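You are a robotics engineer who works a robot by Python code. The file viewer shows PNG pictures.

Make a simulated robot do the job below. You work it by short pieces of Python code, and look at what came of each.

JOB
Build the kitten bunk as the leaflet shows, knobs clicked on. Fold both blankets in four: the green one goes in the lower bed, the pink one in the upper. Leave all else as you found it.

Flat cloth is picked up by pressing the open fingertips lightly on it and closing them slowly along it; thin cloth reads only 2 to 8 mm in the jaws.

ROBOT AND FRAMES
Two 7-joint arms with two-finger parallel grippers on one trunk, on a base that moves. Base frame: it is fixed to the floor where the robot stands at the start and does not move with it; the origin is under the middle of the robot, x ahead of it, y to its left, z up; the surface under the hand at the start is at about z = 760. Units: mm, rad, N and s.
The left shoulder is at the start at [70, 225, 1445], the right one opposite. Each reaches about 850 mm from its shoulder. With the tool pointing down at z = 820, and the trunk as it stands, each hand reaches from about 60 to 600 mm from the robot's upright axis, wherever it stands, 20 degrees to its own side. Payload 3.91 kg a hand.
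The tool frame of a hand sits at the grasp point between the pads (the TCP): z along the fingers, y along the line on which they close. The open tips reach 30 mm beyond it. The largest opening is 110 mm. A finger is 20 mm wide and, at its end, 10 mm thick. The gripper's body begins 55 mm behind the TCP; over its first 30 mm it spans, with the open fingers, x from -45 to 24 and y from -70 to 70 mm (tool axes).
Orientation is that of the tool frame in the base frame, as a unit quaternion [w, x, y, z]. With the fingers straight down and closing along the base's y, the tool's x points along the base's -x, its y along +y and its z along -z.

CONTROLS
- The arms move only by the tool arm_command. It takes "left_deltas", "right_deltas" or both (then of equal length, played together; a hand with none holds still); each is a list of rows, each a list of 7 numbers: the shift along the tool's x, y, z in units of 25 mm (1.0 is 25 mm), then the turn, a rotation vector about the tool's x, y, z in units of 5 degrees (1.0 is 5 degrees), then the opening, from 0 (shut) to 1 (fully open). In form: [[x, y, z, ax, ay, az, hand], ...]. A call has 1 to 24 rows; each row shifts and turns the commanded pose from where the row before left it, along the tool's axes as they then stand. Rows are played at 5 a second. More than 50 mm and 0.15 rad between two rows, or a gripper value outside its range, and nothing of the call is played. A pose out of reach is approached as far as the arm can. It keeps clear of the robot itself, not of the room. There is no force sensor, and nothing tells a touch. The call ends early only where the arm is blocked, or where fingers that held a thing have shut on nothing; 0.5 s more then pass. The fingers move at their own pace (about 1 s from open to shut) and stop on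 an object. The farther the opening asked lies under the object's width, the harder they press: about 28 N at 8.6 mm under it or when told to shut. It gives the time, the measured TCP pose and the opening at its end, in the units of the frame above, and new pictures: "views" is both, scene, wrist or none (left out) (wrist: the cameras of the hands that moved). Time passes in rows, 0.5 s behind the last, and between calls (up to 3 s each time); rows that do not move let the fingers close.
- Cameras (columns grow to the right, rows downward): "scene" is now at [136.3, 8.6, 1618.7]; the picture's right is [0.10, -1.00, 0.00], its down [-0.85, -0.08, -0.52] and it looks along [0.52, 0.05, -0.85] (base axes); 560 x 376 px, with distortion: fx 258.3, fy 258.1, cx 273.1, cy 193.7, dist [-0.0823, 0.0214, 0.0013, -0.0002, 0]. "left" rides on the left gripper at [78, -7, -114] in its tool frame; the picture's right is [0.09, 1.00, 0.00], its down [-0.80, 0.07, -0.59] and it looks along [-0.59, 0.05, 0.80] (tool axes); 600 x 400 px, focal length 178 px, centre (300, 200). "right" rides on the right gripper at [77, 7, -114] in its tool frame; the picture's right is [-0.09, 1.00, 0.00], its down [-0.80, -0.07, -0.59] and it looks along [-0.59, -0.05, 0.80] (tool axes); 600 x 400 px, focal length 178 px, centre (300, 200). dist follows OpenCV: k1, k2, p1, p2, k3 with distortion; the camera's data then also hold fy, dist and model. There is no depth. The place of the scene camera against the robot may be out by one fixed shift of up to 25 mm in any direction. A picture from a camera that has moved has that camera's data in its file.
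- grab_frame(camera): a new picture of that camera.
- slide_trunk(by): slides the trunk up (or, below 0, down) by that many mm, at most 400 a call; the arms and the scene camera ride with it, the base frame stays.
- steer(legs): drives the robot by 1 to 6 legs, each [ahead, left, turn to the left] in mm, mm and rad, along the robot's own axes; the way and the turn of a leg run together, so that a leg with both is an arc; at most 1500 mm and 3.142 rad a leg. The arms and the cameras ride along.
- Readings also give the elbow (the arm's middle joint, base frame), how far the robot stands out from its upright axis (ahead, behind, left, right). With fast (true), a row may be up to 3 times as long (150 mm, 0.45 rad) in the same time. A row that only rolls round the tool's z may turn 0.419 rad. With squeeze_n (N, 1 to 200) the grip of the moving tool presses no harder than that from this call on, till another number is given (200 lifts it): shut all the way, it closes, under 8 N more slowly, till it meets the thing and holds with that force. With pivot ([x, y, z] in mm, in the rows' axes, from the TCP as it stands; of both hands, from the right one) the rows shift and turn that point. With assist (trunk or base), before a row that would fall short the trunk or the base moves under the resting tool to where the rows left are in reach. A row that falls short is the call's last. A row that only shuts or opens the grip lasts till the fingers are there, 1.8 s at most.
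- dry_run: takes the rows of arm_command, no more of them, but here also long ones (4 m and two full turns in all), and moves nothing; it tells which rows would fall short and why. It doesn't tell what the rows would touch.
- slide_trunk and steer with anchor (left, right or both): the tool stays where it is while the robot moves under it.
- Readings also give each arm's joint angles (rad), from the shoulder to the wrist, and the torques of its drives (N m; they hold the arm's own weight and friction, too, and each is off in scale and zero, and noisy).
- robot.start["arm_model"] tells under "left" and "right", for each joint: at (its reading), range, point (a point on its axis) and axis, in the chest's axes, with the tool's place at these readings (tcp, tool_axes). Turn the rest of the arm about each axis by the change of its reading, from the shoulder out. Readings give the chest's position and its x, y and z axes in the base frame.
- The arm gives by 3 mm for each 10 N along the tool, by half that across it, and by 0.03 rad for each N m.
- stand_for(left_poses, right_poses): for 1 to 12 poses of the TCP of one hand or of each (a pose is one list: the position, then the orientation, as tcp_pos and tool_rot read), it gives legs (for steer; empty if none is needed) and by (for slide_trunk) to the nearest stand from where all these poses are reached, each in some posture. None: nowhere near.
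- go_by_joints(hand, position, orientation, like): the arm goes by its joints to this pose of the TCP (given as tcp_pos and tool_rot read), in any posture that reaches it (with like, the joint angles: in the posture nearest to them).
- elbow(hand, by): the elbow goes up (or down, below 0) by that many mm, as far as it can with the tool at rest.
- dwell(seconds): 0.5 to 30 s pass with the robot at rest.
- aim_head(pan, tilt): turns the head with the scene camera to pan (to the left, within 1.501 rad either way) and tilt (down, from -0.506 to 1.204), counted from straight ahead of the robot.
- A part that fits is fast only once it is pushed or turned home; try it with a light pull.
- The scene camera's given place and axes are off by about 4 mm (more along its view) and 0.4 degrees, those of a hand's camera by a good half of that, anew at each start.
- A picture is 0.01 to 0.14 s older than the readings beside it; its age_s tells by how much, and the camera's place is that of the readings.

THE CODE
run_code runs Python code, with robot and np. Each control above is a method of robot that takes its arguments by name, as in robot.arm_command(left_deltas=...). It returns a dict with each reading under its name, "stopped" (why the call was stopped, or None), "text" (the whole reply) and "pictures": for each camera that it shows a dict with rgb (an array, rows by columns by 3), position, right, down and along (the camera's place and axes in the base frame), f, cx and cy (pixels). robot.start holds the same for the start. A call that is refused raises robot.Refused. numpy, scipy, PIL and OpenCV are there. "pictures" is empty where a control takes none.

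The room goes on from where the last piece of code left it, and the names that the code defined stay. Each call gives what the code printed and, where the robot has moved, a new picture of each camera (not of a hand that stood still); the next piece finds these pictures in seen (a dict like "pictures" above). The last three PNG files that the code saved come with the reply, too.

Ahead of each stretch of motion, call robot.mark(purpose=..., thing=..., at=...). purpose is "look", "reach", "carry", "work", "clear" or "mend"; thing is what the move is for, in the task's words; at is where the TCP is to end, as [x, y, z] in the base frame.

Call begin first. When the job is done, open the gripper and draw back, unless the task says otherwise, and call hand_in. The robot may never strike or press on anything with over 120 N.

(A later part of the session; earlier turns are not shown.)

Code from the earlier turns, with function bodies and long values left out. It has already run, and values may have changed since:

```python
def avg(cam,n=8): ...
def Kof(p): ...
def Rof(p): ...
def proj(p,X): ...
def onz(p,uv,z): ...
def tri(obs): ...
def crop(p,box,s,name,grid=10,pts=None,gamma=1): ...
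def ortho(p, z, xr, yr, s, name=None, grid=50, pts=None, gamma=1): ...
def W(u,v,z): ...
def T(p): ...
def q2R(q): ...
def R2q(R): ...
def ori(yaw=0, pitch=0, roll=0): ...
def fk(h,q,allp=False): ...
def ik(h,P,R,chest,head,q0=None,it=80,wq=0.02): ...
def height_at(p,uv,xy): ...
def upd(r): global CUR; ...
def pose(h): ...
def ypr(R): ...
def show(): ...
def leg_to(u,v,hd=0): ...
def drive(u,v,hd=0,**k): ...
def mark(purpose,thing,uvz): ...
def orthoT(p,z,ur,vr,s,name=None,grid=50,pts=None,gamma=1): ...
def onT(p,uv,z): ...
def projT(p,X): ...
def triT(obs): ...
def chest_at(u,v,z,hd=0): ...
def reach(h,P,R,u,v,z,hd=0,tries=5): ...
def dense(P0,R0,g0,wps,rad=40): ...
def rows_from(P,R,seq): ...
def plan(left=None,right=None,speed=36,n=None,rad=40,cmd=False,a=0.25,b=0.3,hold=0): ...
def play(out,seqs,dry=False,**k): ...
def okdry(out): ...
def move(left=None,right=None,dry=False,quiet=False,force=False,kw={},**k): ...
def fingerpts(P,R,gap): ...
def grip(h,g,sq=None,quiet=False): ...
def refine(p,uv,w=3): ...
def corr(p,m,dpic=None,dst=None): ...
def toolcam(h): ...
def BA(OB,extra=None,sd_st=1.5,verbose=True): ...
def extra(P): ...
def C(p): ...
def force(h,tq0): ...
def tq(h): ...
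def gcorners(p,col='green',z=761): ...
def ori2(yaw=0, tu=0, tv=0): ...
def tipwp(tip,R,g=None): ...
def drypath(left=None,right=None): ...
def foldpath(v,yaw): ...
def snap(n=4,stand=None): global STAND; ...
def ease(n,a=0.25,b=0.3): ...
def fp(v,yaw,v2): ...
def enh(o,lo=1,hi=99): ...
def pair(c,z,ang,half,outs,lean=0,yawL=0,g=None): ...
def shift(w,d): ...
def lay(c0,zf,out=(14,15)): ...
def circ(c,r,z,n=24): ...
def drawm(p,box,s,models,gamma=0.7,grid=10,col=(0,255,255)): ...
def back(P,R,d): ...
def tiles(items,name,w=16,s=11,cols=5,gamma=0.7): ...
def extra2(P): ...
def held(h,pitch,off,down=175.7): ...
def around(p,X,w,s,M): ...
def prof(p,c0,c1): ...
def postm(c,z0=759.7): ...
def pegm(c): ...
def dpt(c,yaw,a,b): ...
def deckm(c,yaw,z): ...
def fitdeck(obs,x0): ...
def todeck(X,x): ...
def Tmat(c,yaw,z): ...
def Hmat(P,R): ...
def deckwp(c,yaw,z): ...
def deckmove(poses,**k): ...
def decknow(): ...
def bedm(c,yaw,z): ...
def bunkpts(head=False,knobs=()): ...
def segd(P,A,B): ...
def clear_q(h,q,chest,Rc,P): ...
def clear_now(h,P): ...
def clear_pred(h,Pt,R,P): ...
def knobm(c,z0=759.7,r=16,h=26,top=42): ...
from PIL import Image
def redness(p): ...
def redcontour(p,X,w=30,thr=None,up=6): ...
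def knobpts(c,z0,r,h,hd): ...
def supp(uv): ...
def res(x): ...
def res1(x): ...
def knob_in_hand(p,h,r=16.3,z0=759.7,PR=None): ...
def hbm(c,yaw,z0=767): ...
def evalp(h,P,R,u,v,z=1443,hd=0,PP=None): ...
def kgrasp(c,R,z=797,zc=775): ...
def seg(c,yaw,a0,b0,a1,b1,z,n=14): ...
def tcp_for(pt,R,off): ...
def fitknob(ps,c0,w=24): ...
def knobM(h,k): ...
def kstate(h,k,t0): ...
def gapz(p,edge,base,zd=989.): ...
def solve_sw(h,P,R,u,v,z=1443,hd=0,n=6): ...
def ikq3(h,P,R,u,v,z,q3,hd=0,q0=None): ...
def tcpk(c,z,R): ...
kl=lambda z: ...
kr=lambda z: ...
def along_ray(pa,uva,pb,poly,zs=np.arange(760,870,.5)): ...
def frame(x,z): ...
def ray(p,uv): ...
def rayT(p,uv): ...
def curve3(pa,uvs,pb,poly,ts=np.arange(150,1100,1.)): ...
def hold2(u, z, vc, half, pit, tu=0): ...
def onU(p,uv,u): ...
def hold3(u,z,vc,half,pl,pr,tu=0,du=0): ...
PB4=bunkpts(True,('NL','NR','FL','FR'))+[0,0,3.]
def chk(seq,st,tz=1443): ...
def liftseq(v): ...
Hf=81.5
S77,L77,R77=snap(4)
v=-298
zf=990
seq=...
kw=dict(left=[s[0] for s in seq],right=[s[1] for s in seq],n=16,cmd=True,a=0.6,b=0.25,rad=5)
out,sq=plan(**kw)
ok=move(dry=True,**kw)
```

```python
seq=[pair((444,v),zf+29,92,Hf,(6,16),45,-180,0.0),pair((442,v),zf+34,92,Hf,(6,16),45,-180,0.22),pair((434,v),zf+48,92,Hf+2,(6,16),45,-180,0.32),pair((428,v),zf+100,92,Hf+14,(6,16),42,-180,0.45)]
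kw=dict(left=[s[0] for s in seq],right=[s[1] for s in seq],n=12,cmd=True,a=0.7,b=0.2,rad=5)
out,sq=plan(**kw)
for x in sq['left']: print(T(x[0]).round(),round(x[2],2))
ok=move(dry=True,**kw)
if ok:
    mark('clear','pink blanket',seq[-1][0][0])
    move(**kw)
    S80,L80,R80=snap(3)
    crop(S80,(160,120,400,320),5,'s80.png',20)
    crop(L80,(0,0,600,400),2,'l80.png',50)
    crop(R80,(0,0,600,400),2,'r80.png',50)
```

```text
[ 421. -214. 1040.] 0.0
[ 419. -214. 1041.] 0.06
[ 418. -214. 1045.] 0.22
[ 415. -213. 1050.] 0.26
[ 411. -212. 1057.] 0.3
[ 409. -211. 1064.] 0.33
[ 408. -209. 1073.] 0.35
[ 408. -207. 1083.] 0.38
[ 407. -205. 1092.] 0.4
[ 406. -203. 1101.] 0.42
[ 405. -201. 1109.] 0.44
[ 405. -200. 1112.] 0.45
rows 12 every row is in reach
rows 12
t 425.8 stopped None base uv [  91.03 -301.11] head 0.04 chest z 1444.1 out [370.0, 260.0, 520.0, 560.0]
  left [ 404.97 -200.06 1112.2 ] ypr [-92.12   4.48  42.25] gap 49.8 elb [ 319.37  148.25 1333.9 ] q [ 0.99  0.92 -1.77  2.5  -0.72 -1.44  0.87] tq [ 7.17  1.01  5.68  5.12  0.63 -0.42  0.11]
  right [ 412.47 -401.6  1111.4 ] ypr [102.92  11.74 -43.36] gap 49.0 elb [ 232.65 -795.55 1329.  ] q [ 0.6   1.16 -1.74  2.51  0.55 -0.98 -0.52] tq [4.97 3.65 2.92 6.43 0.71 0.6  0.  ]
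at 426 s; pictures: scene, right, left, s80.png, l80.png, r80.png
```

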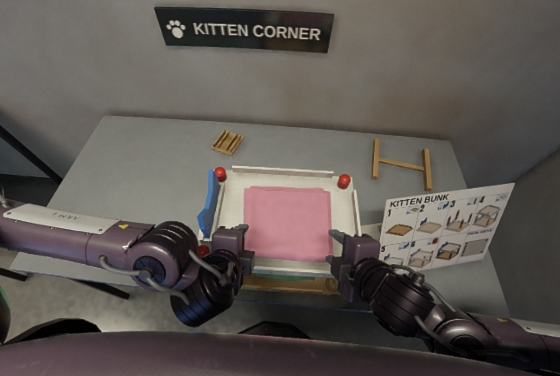

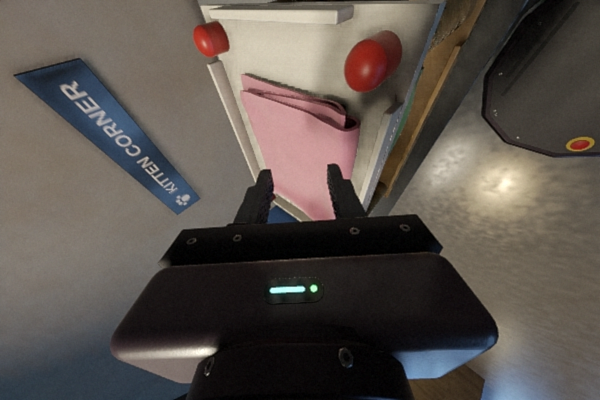

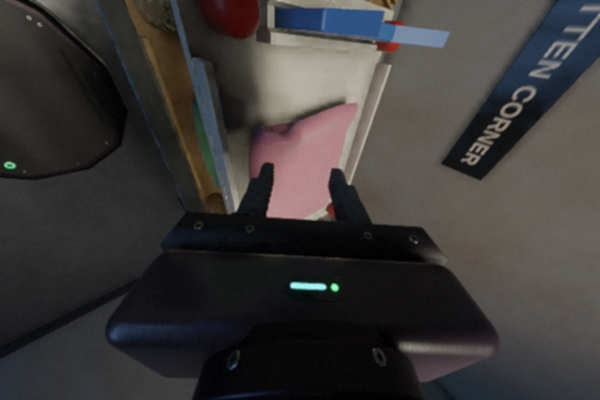

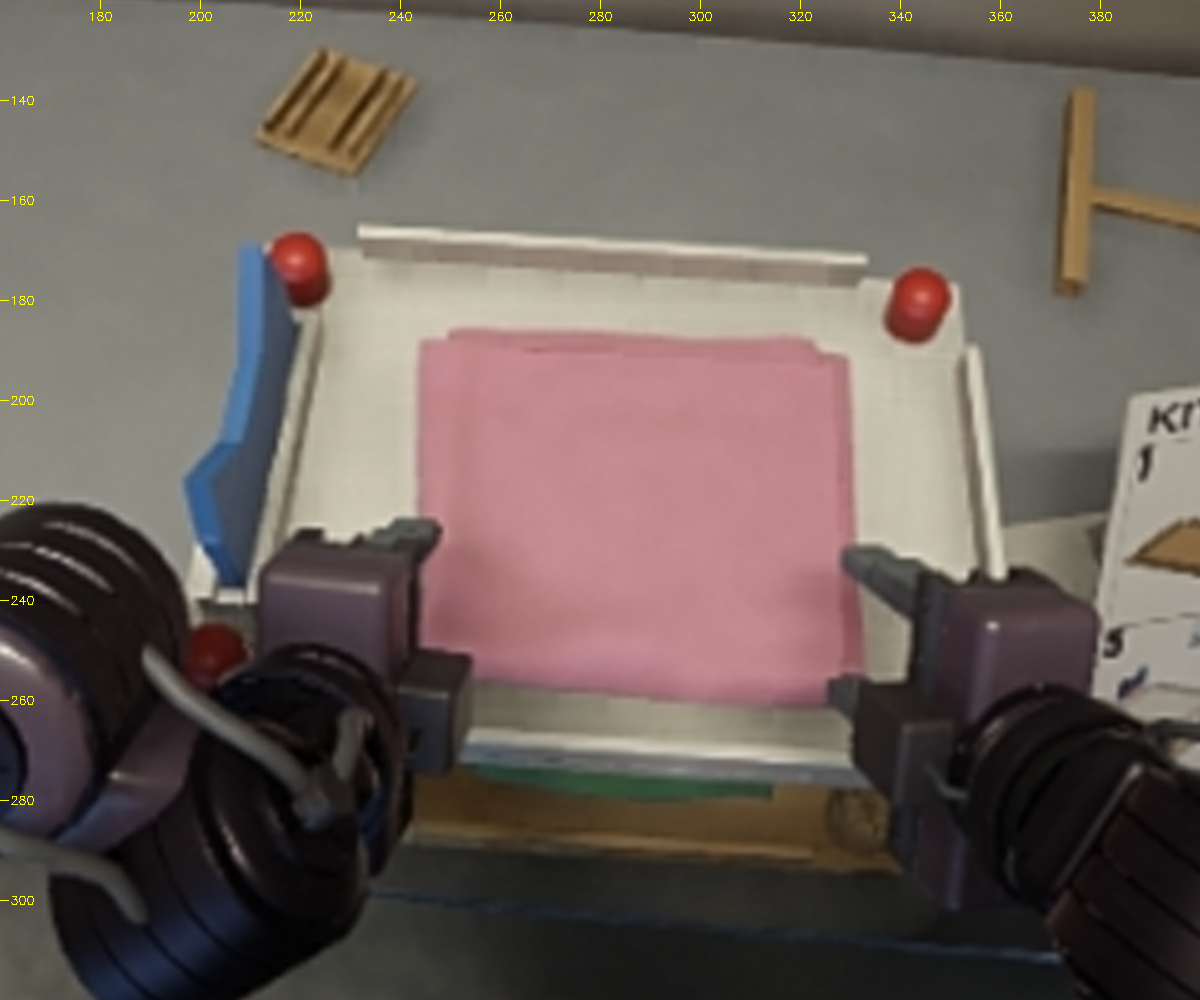

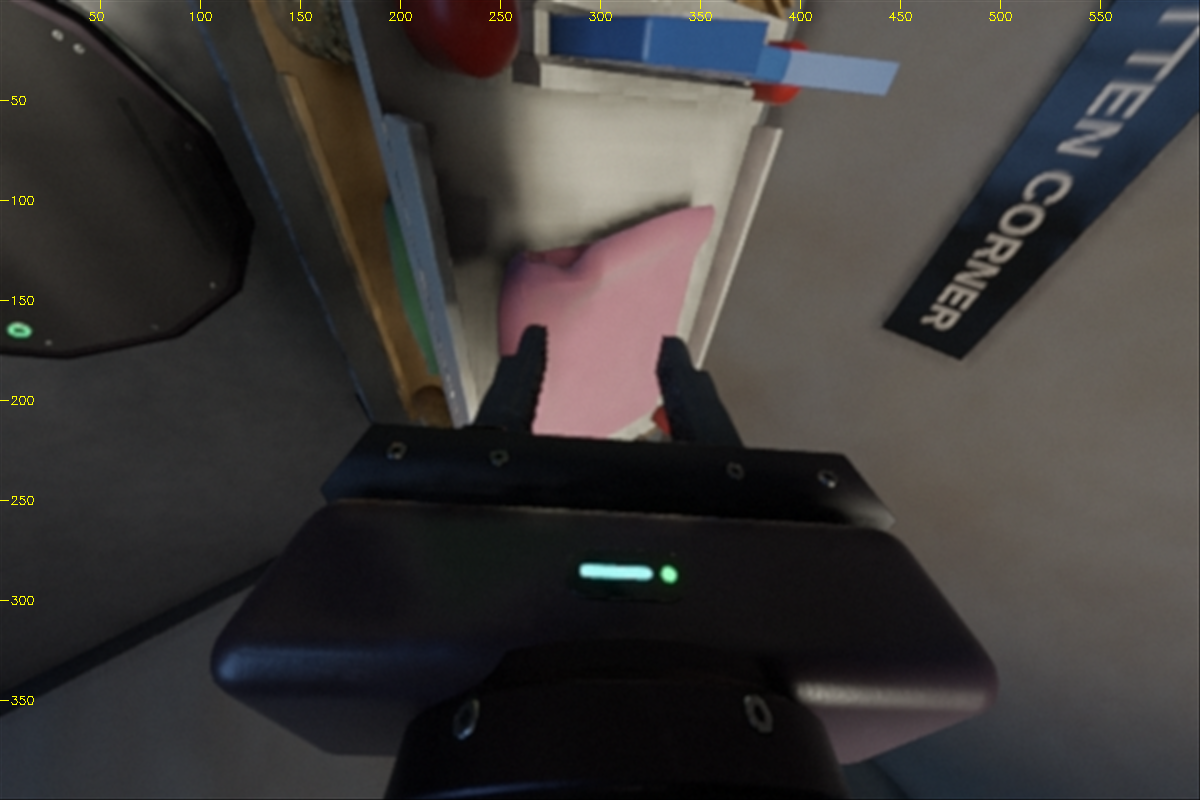

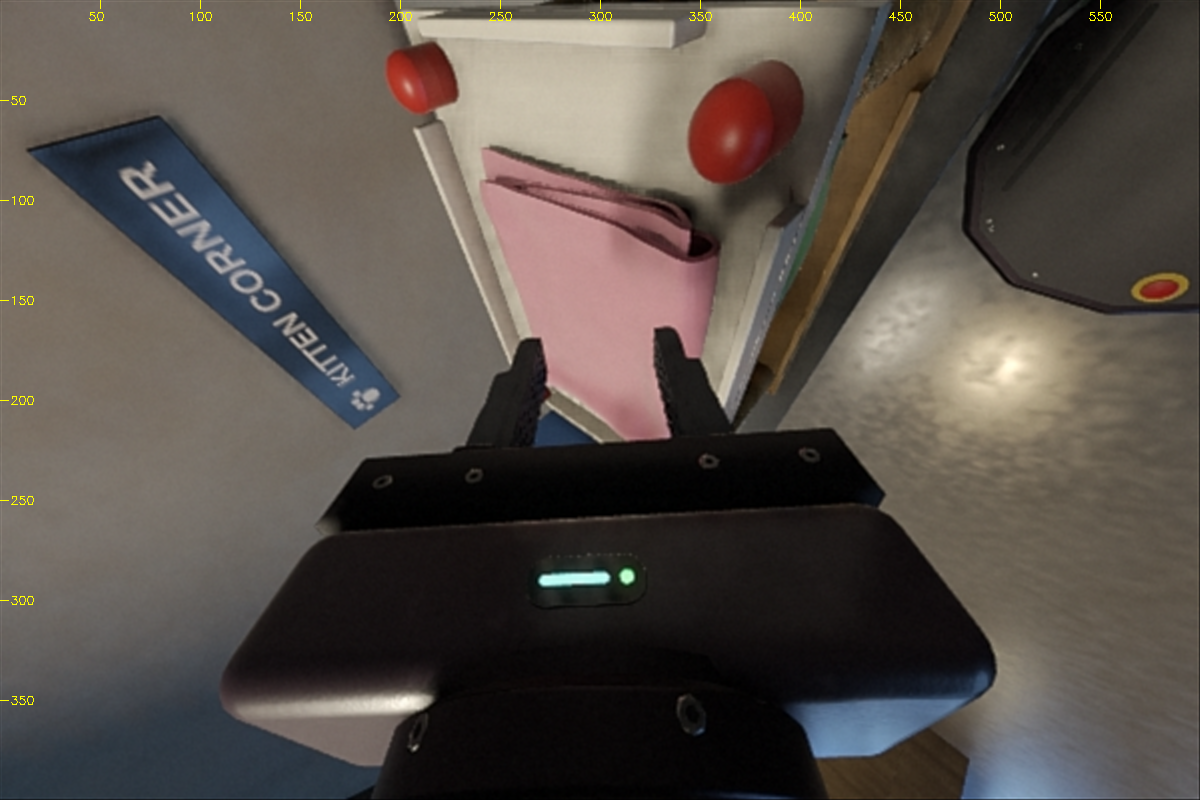

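```python
p=T(pose('left')[0]); mark('clear','kitten bunk',(p[0]-200,p[1],p[2]))
drive(91-200,-301,0)
S81,L81,R81=snap(4)
crop(S81,(170,90,400,280),5,'s81.png',20)
crop(L81,(150,0,500,240),3.4,'l81.png',50,gamma=0.7)
crop(R81,(120,0,470,240),3.4,'r81.png',50,gamma=0.7)
```

```text
t 428.0 stopped None base uv [-114.98 -303.26] head -0.02 chest z 1444.1 out [370.0, 260.0, 520.0, 560.0]
  left [ 205.7  -200.29 1112.6 ] ypr [-92.12   4.48  42.25] gap 49.8 elb [ 121.68  148.53 1334.  ] q [ 0.99  0.92 -1.77  2.5  -0.72 -1.44  0.87] tq [ 6.9   1.43  6.04  4.76  0.67 -0.36  0.05]
  right [ 212.75 -401.92 1111.8 ] ypr [102.95  11.83 -43.3 ] gap 49.0 elb [  34.7  -796.24 1330.  ] q [ 0.6   1.16 -1.74  2.51  0.53 -0.98 -0.5 ] tq [5.92 3.62 3.45 6.39 0.66 0.41 0.02]
at 428 s; pictures: scene, right, left, s81.png, l81.png, r81.png
```

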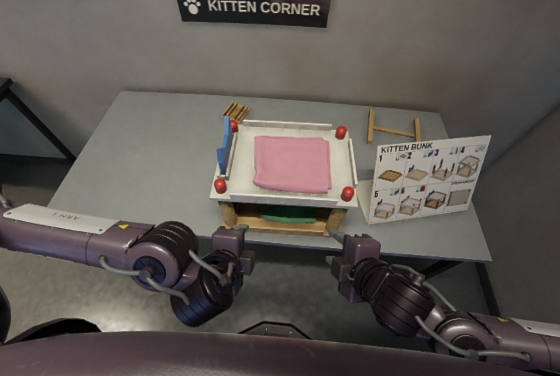

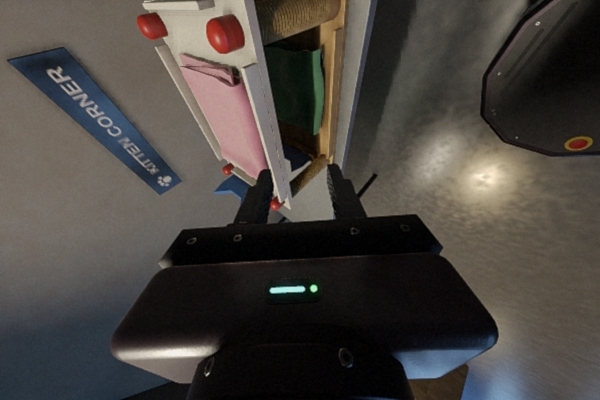

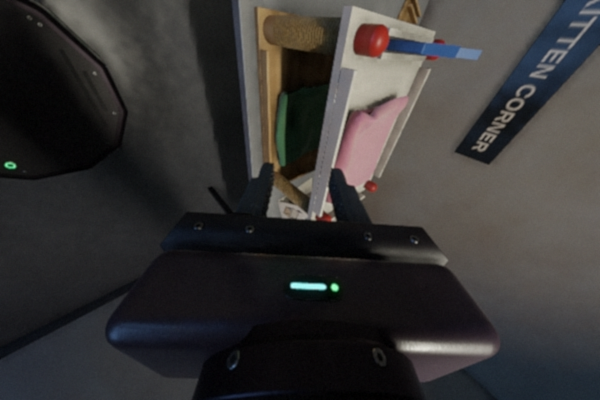

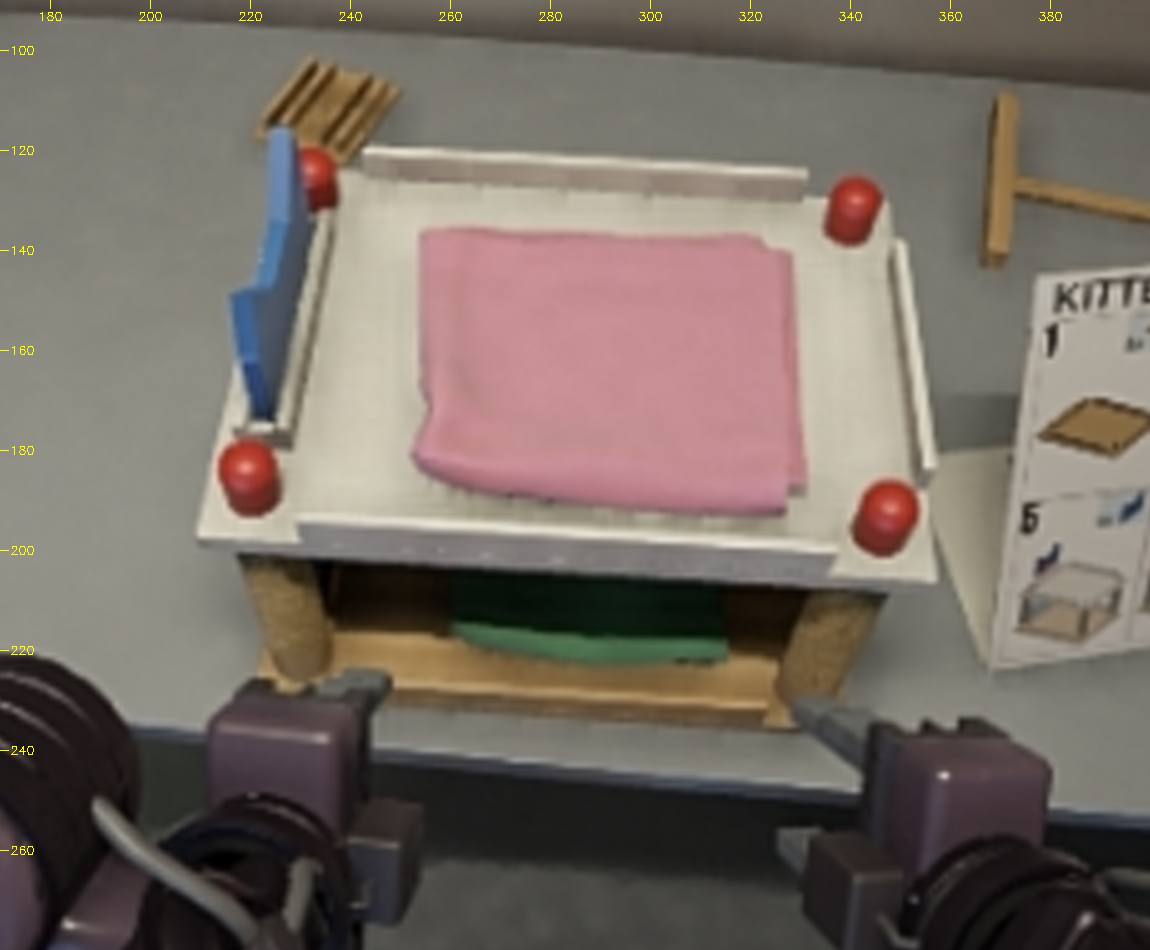

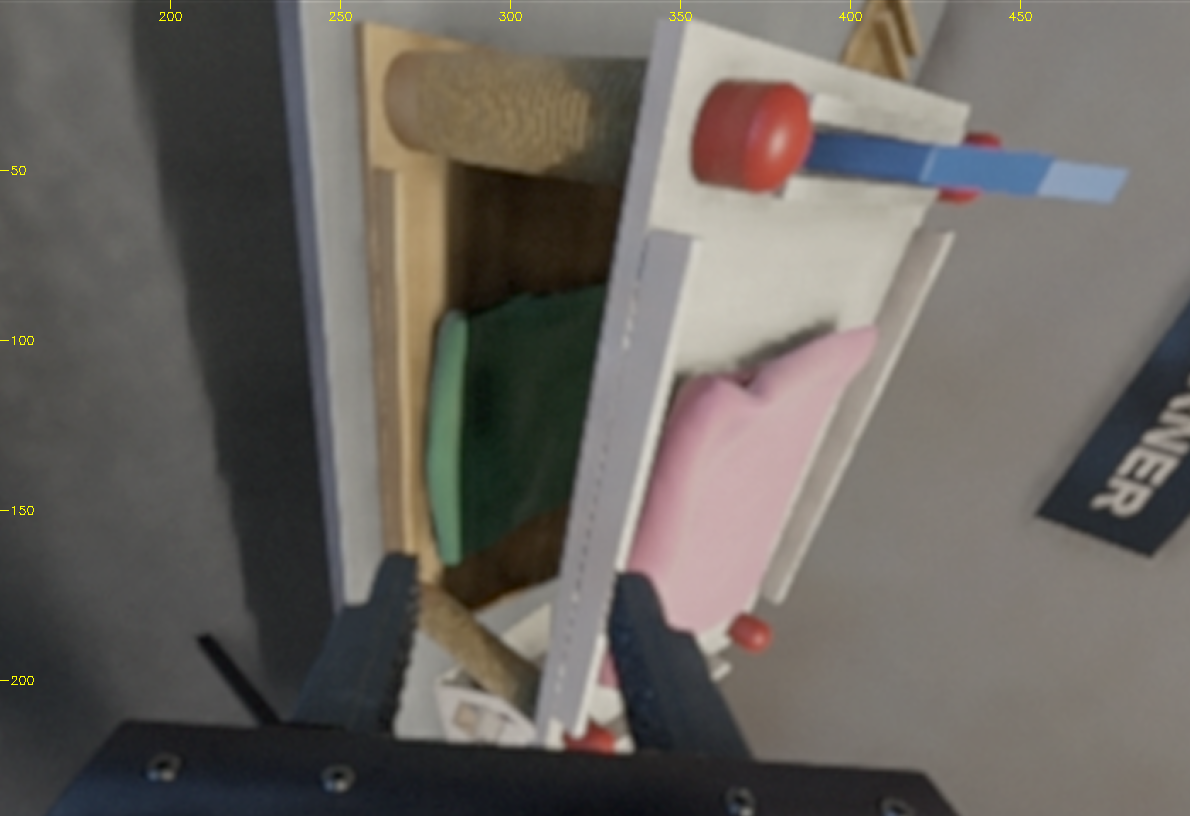

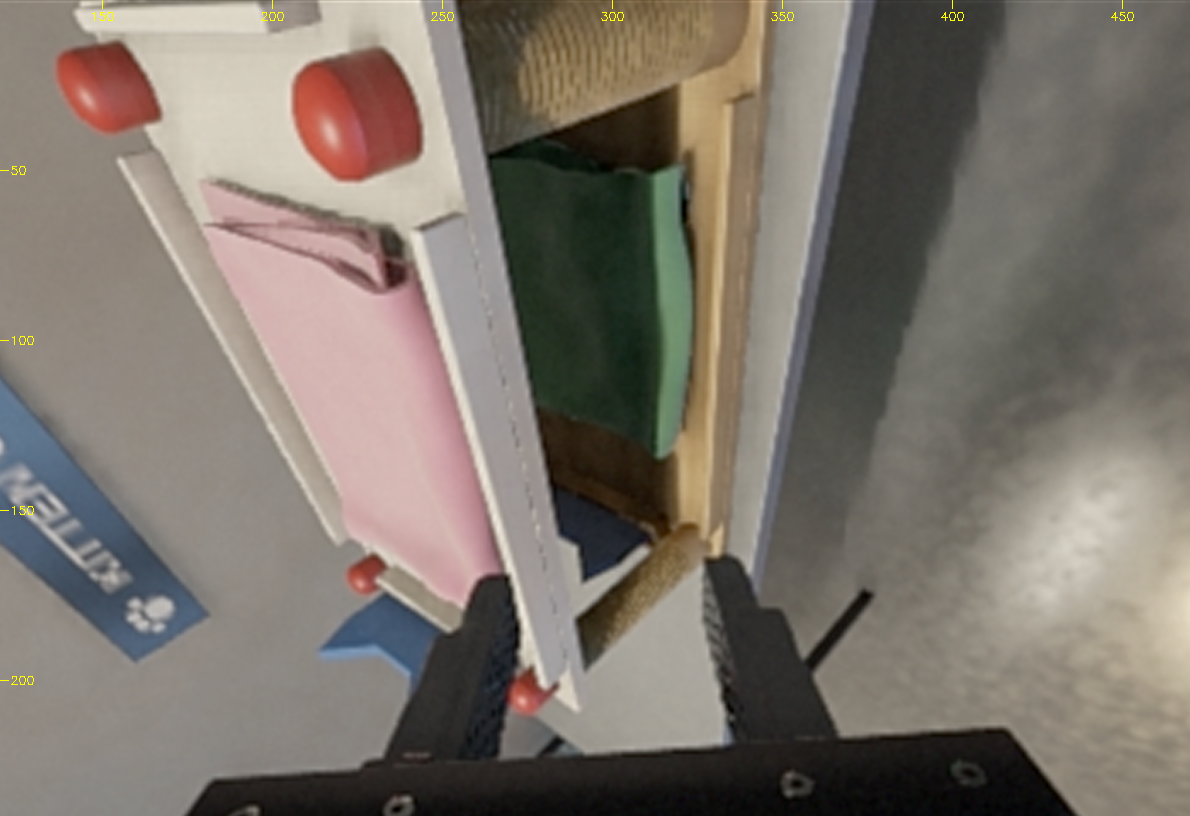

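```python
S0=dict(robot.start['pictures']['scene']); S0['cam']='s'
a=orthoT(C(S0),762,(330,1150),(-1060,660),0.6,None,100)
b=orthoT(C(S81),762,(330,1150),(-1060,660),0.6,None,100)
Image.fromarray(np.vstack([a,b])).save('cmp.png')
orthoT(C(S80),998,(370,710),(-510,-40),2.2,'pink.png',50)
crop(S77,(360,175,525,290),7,'leaf.png',0)
```

```text
at 428 s; pictures: cmp.png, pink.png, leaf.png
```

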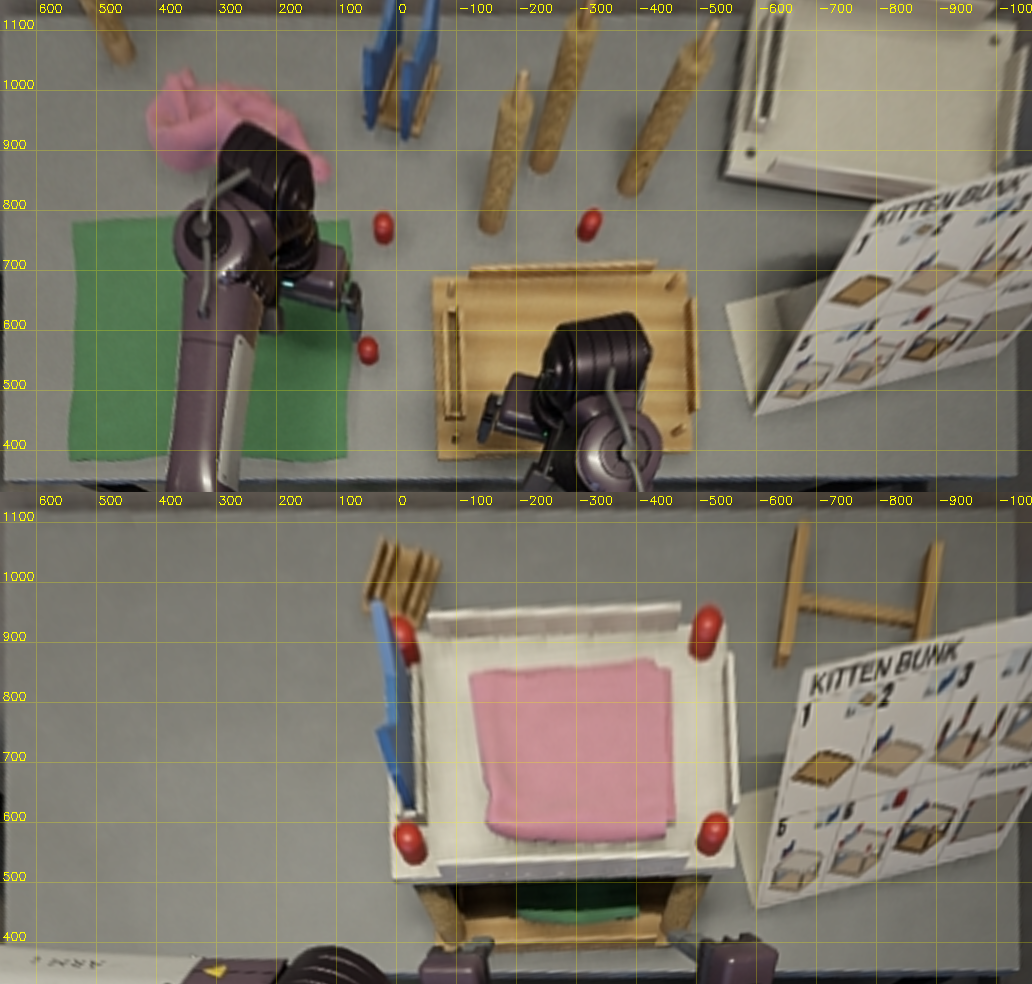

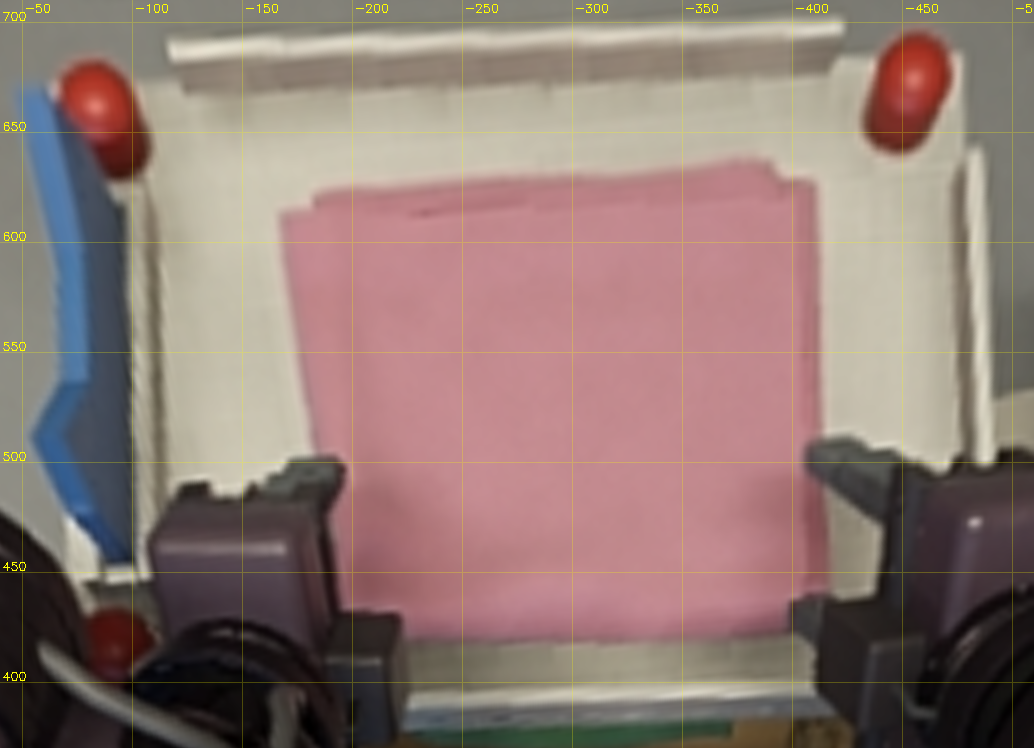

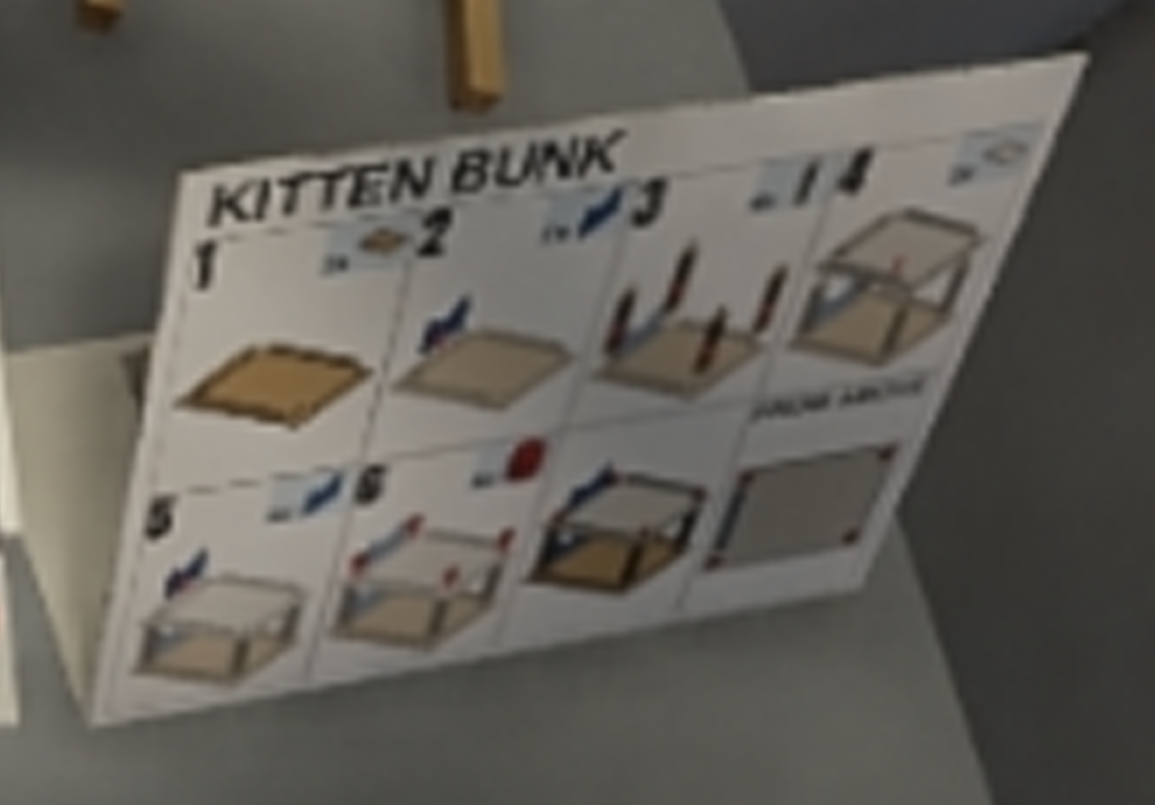

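Request:
hand_in()

```text
Handed in.
```

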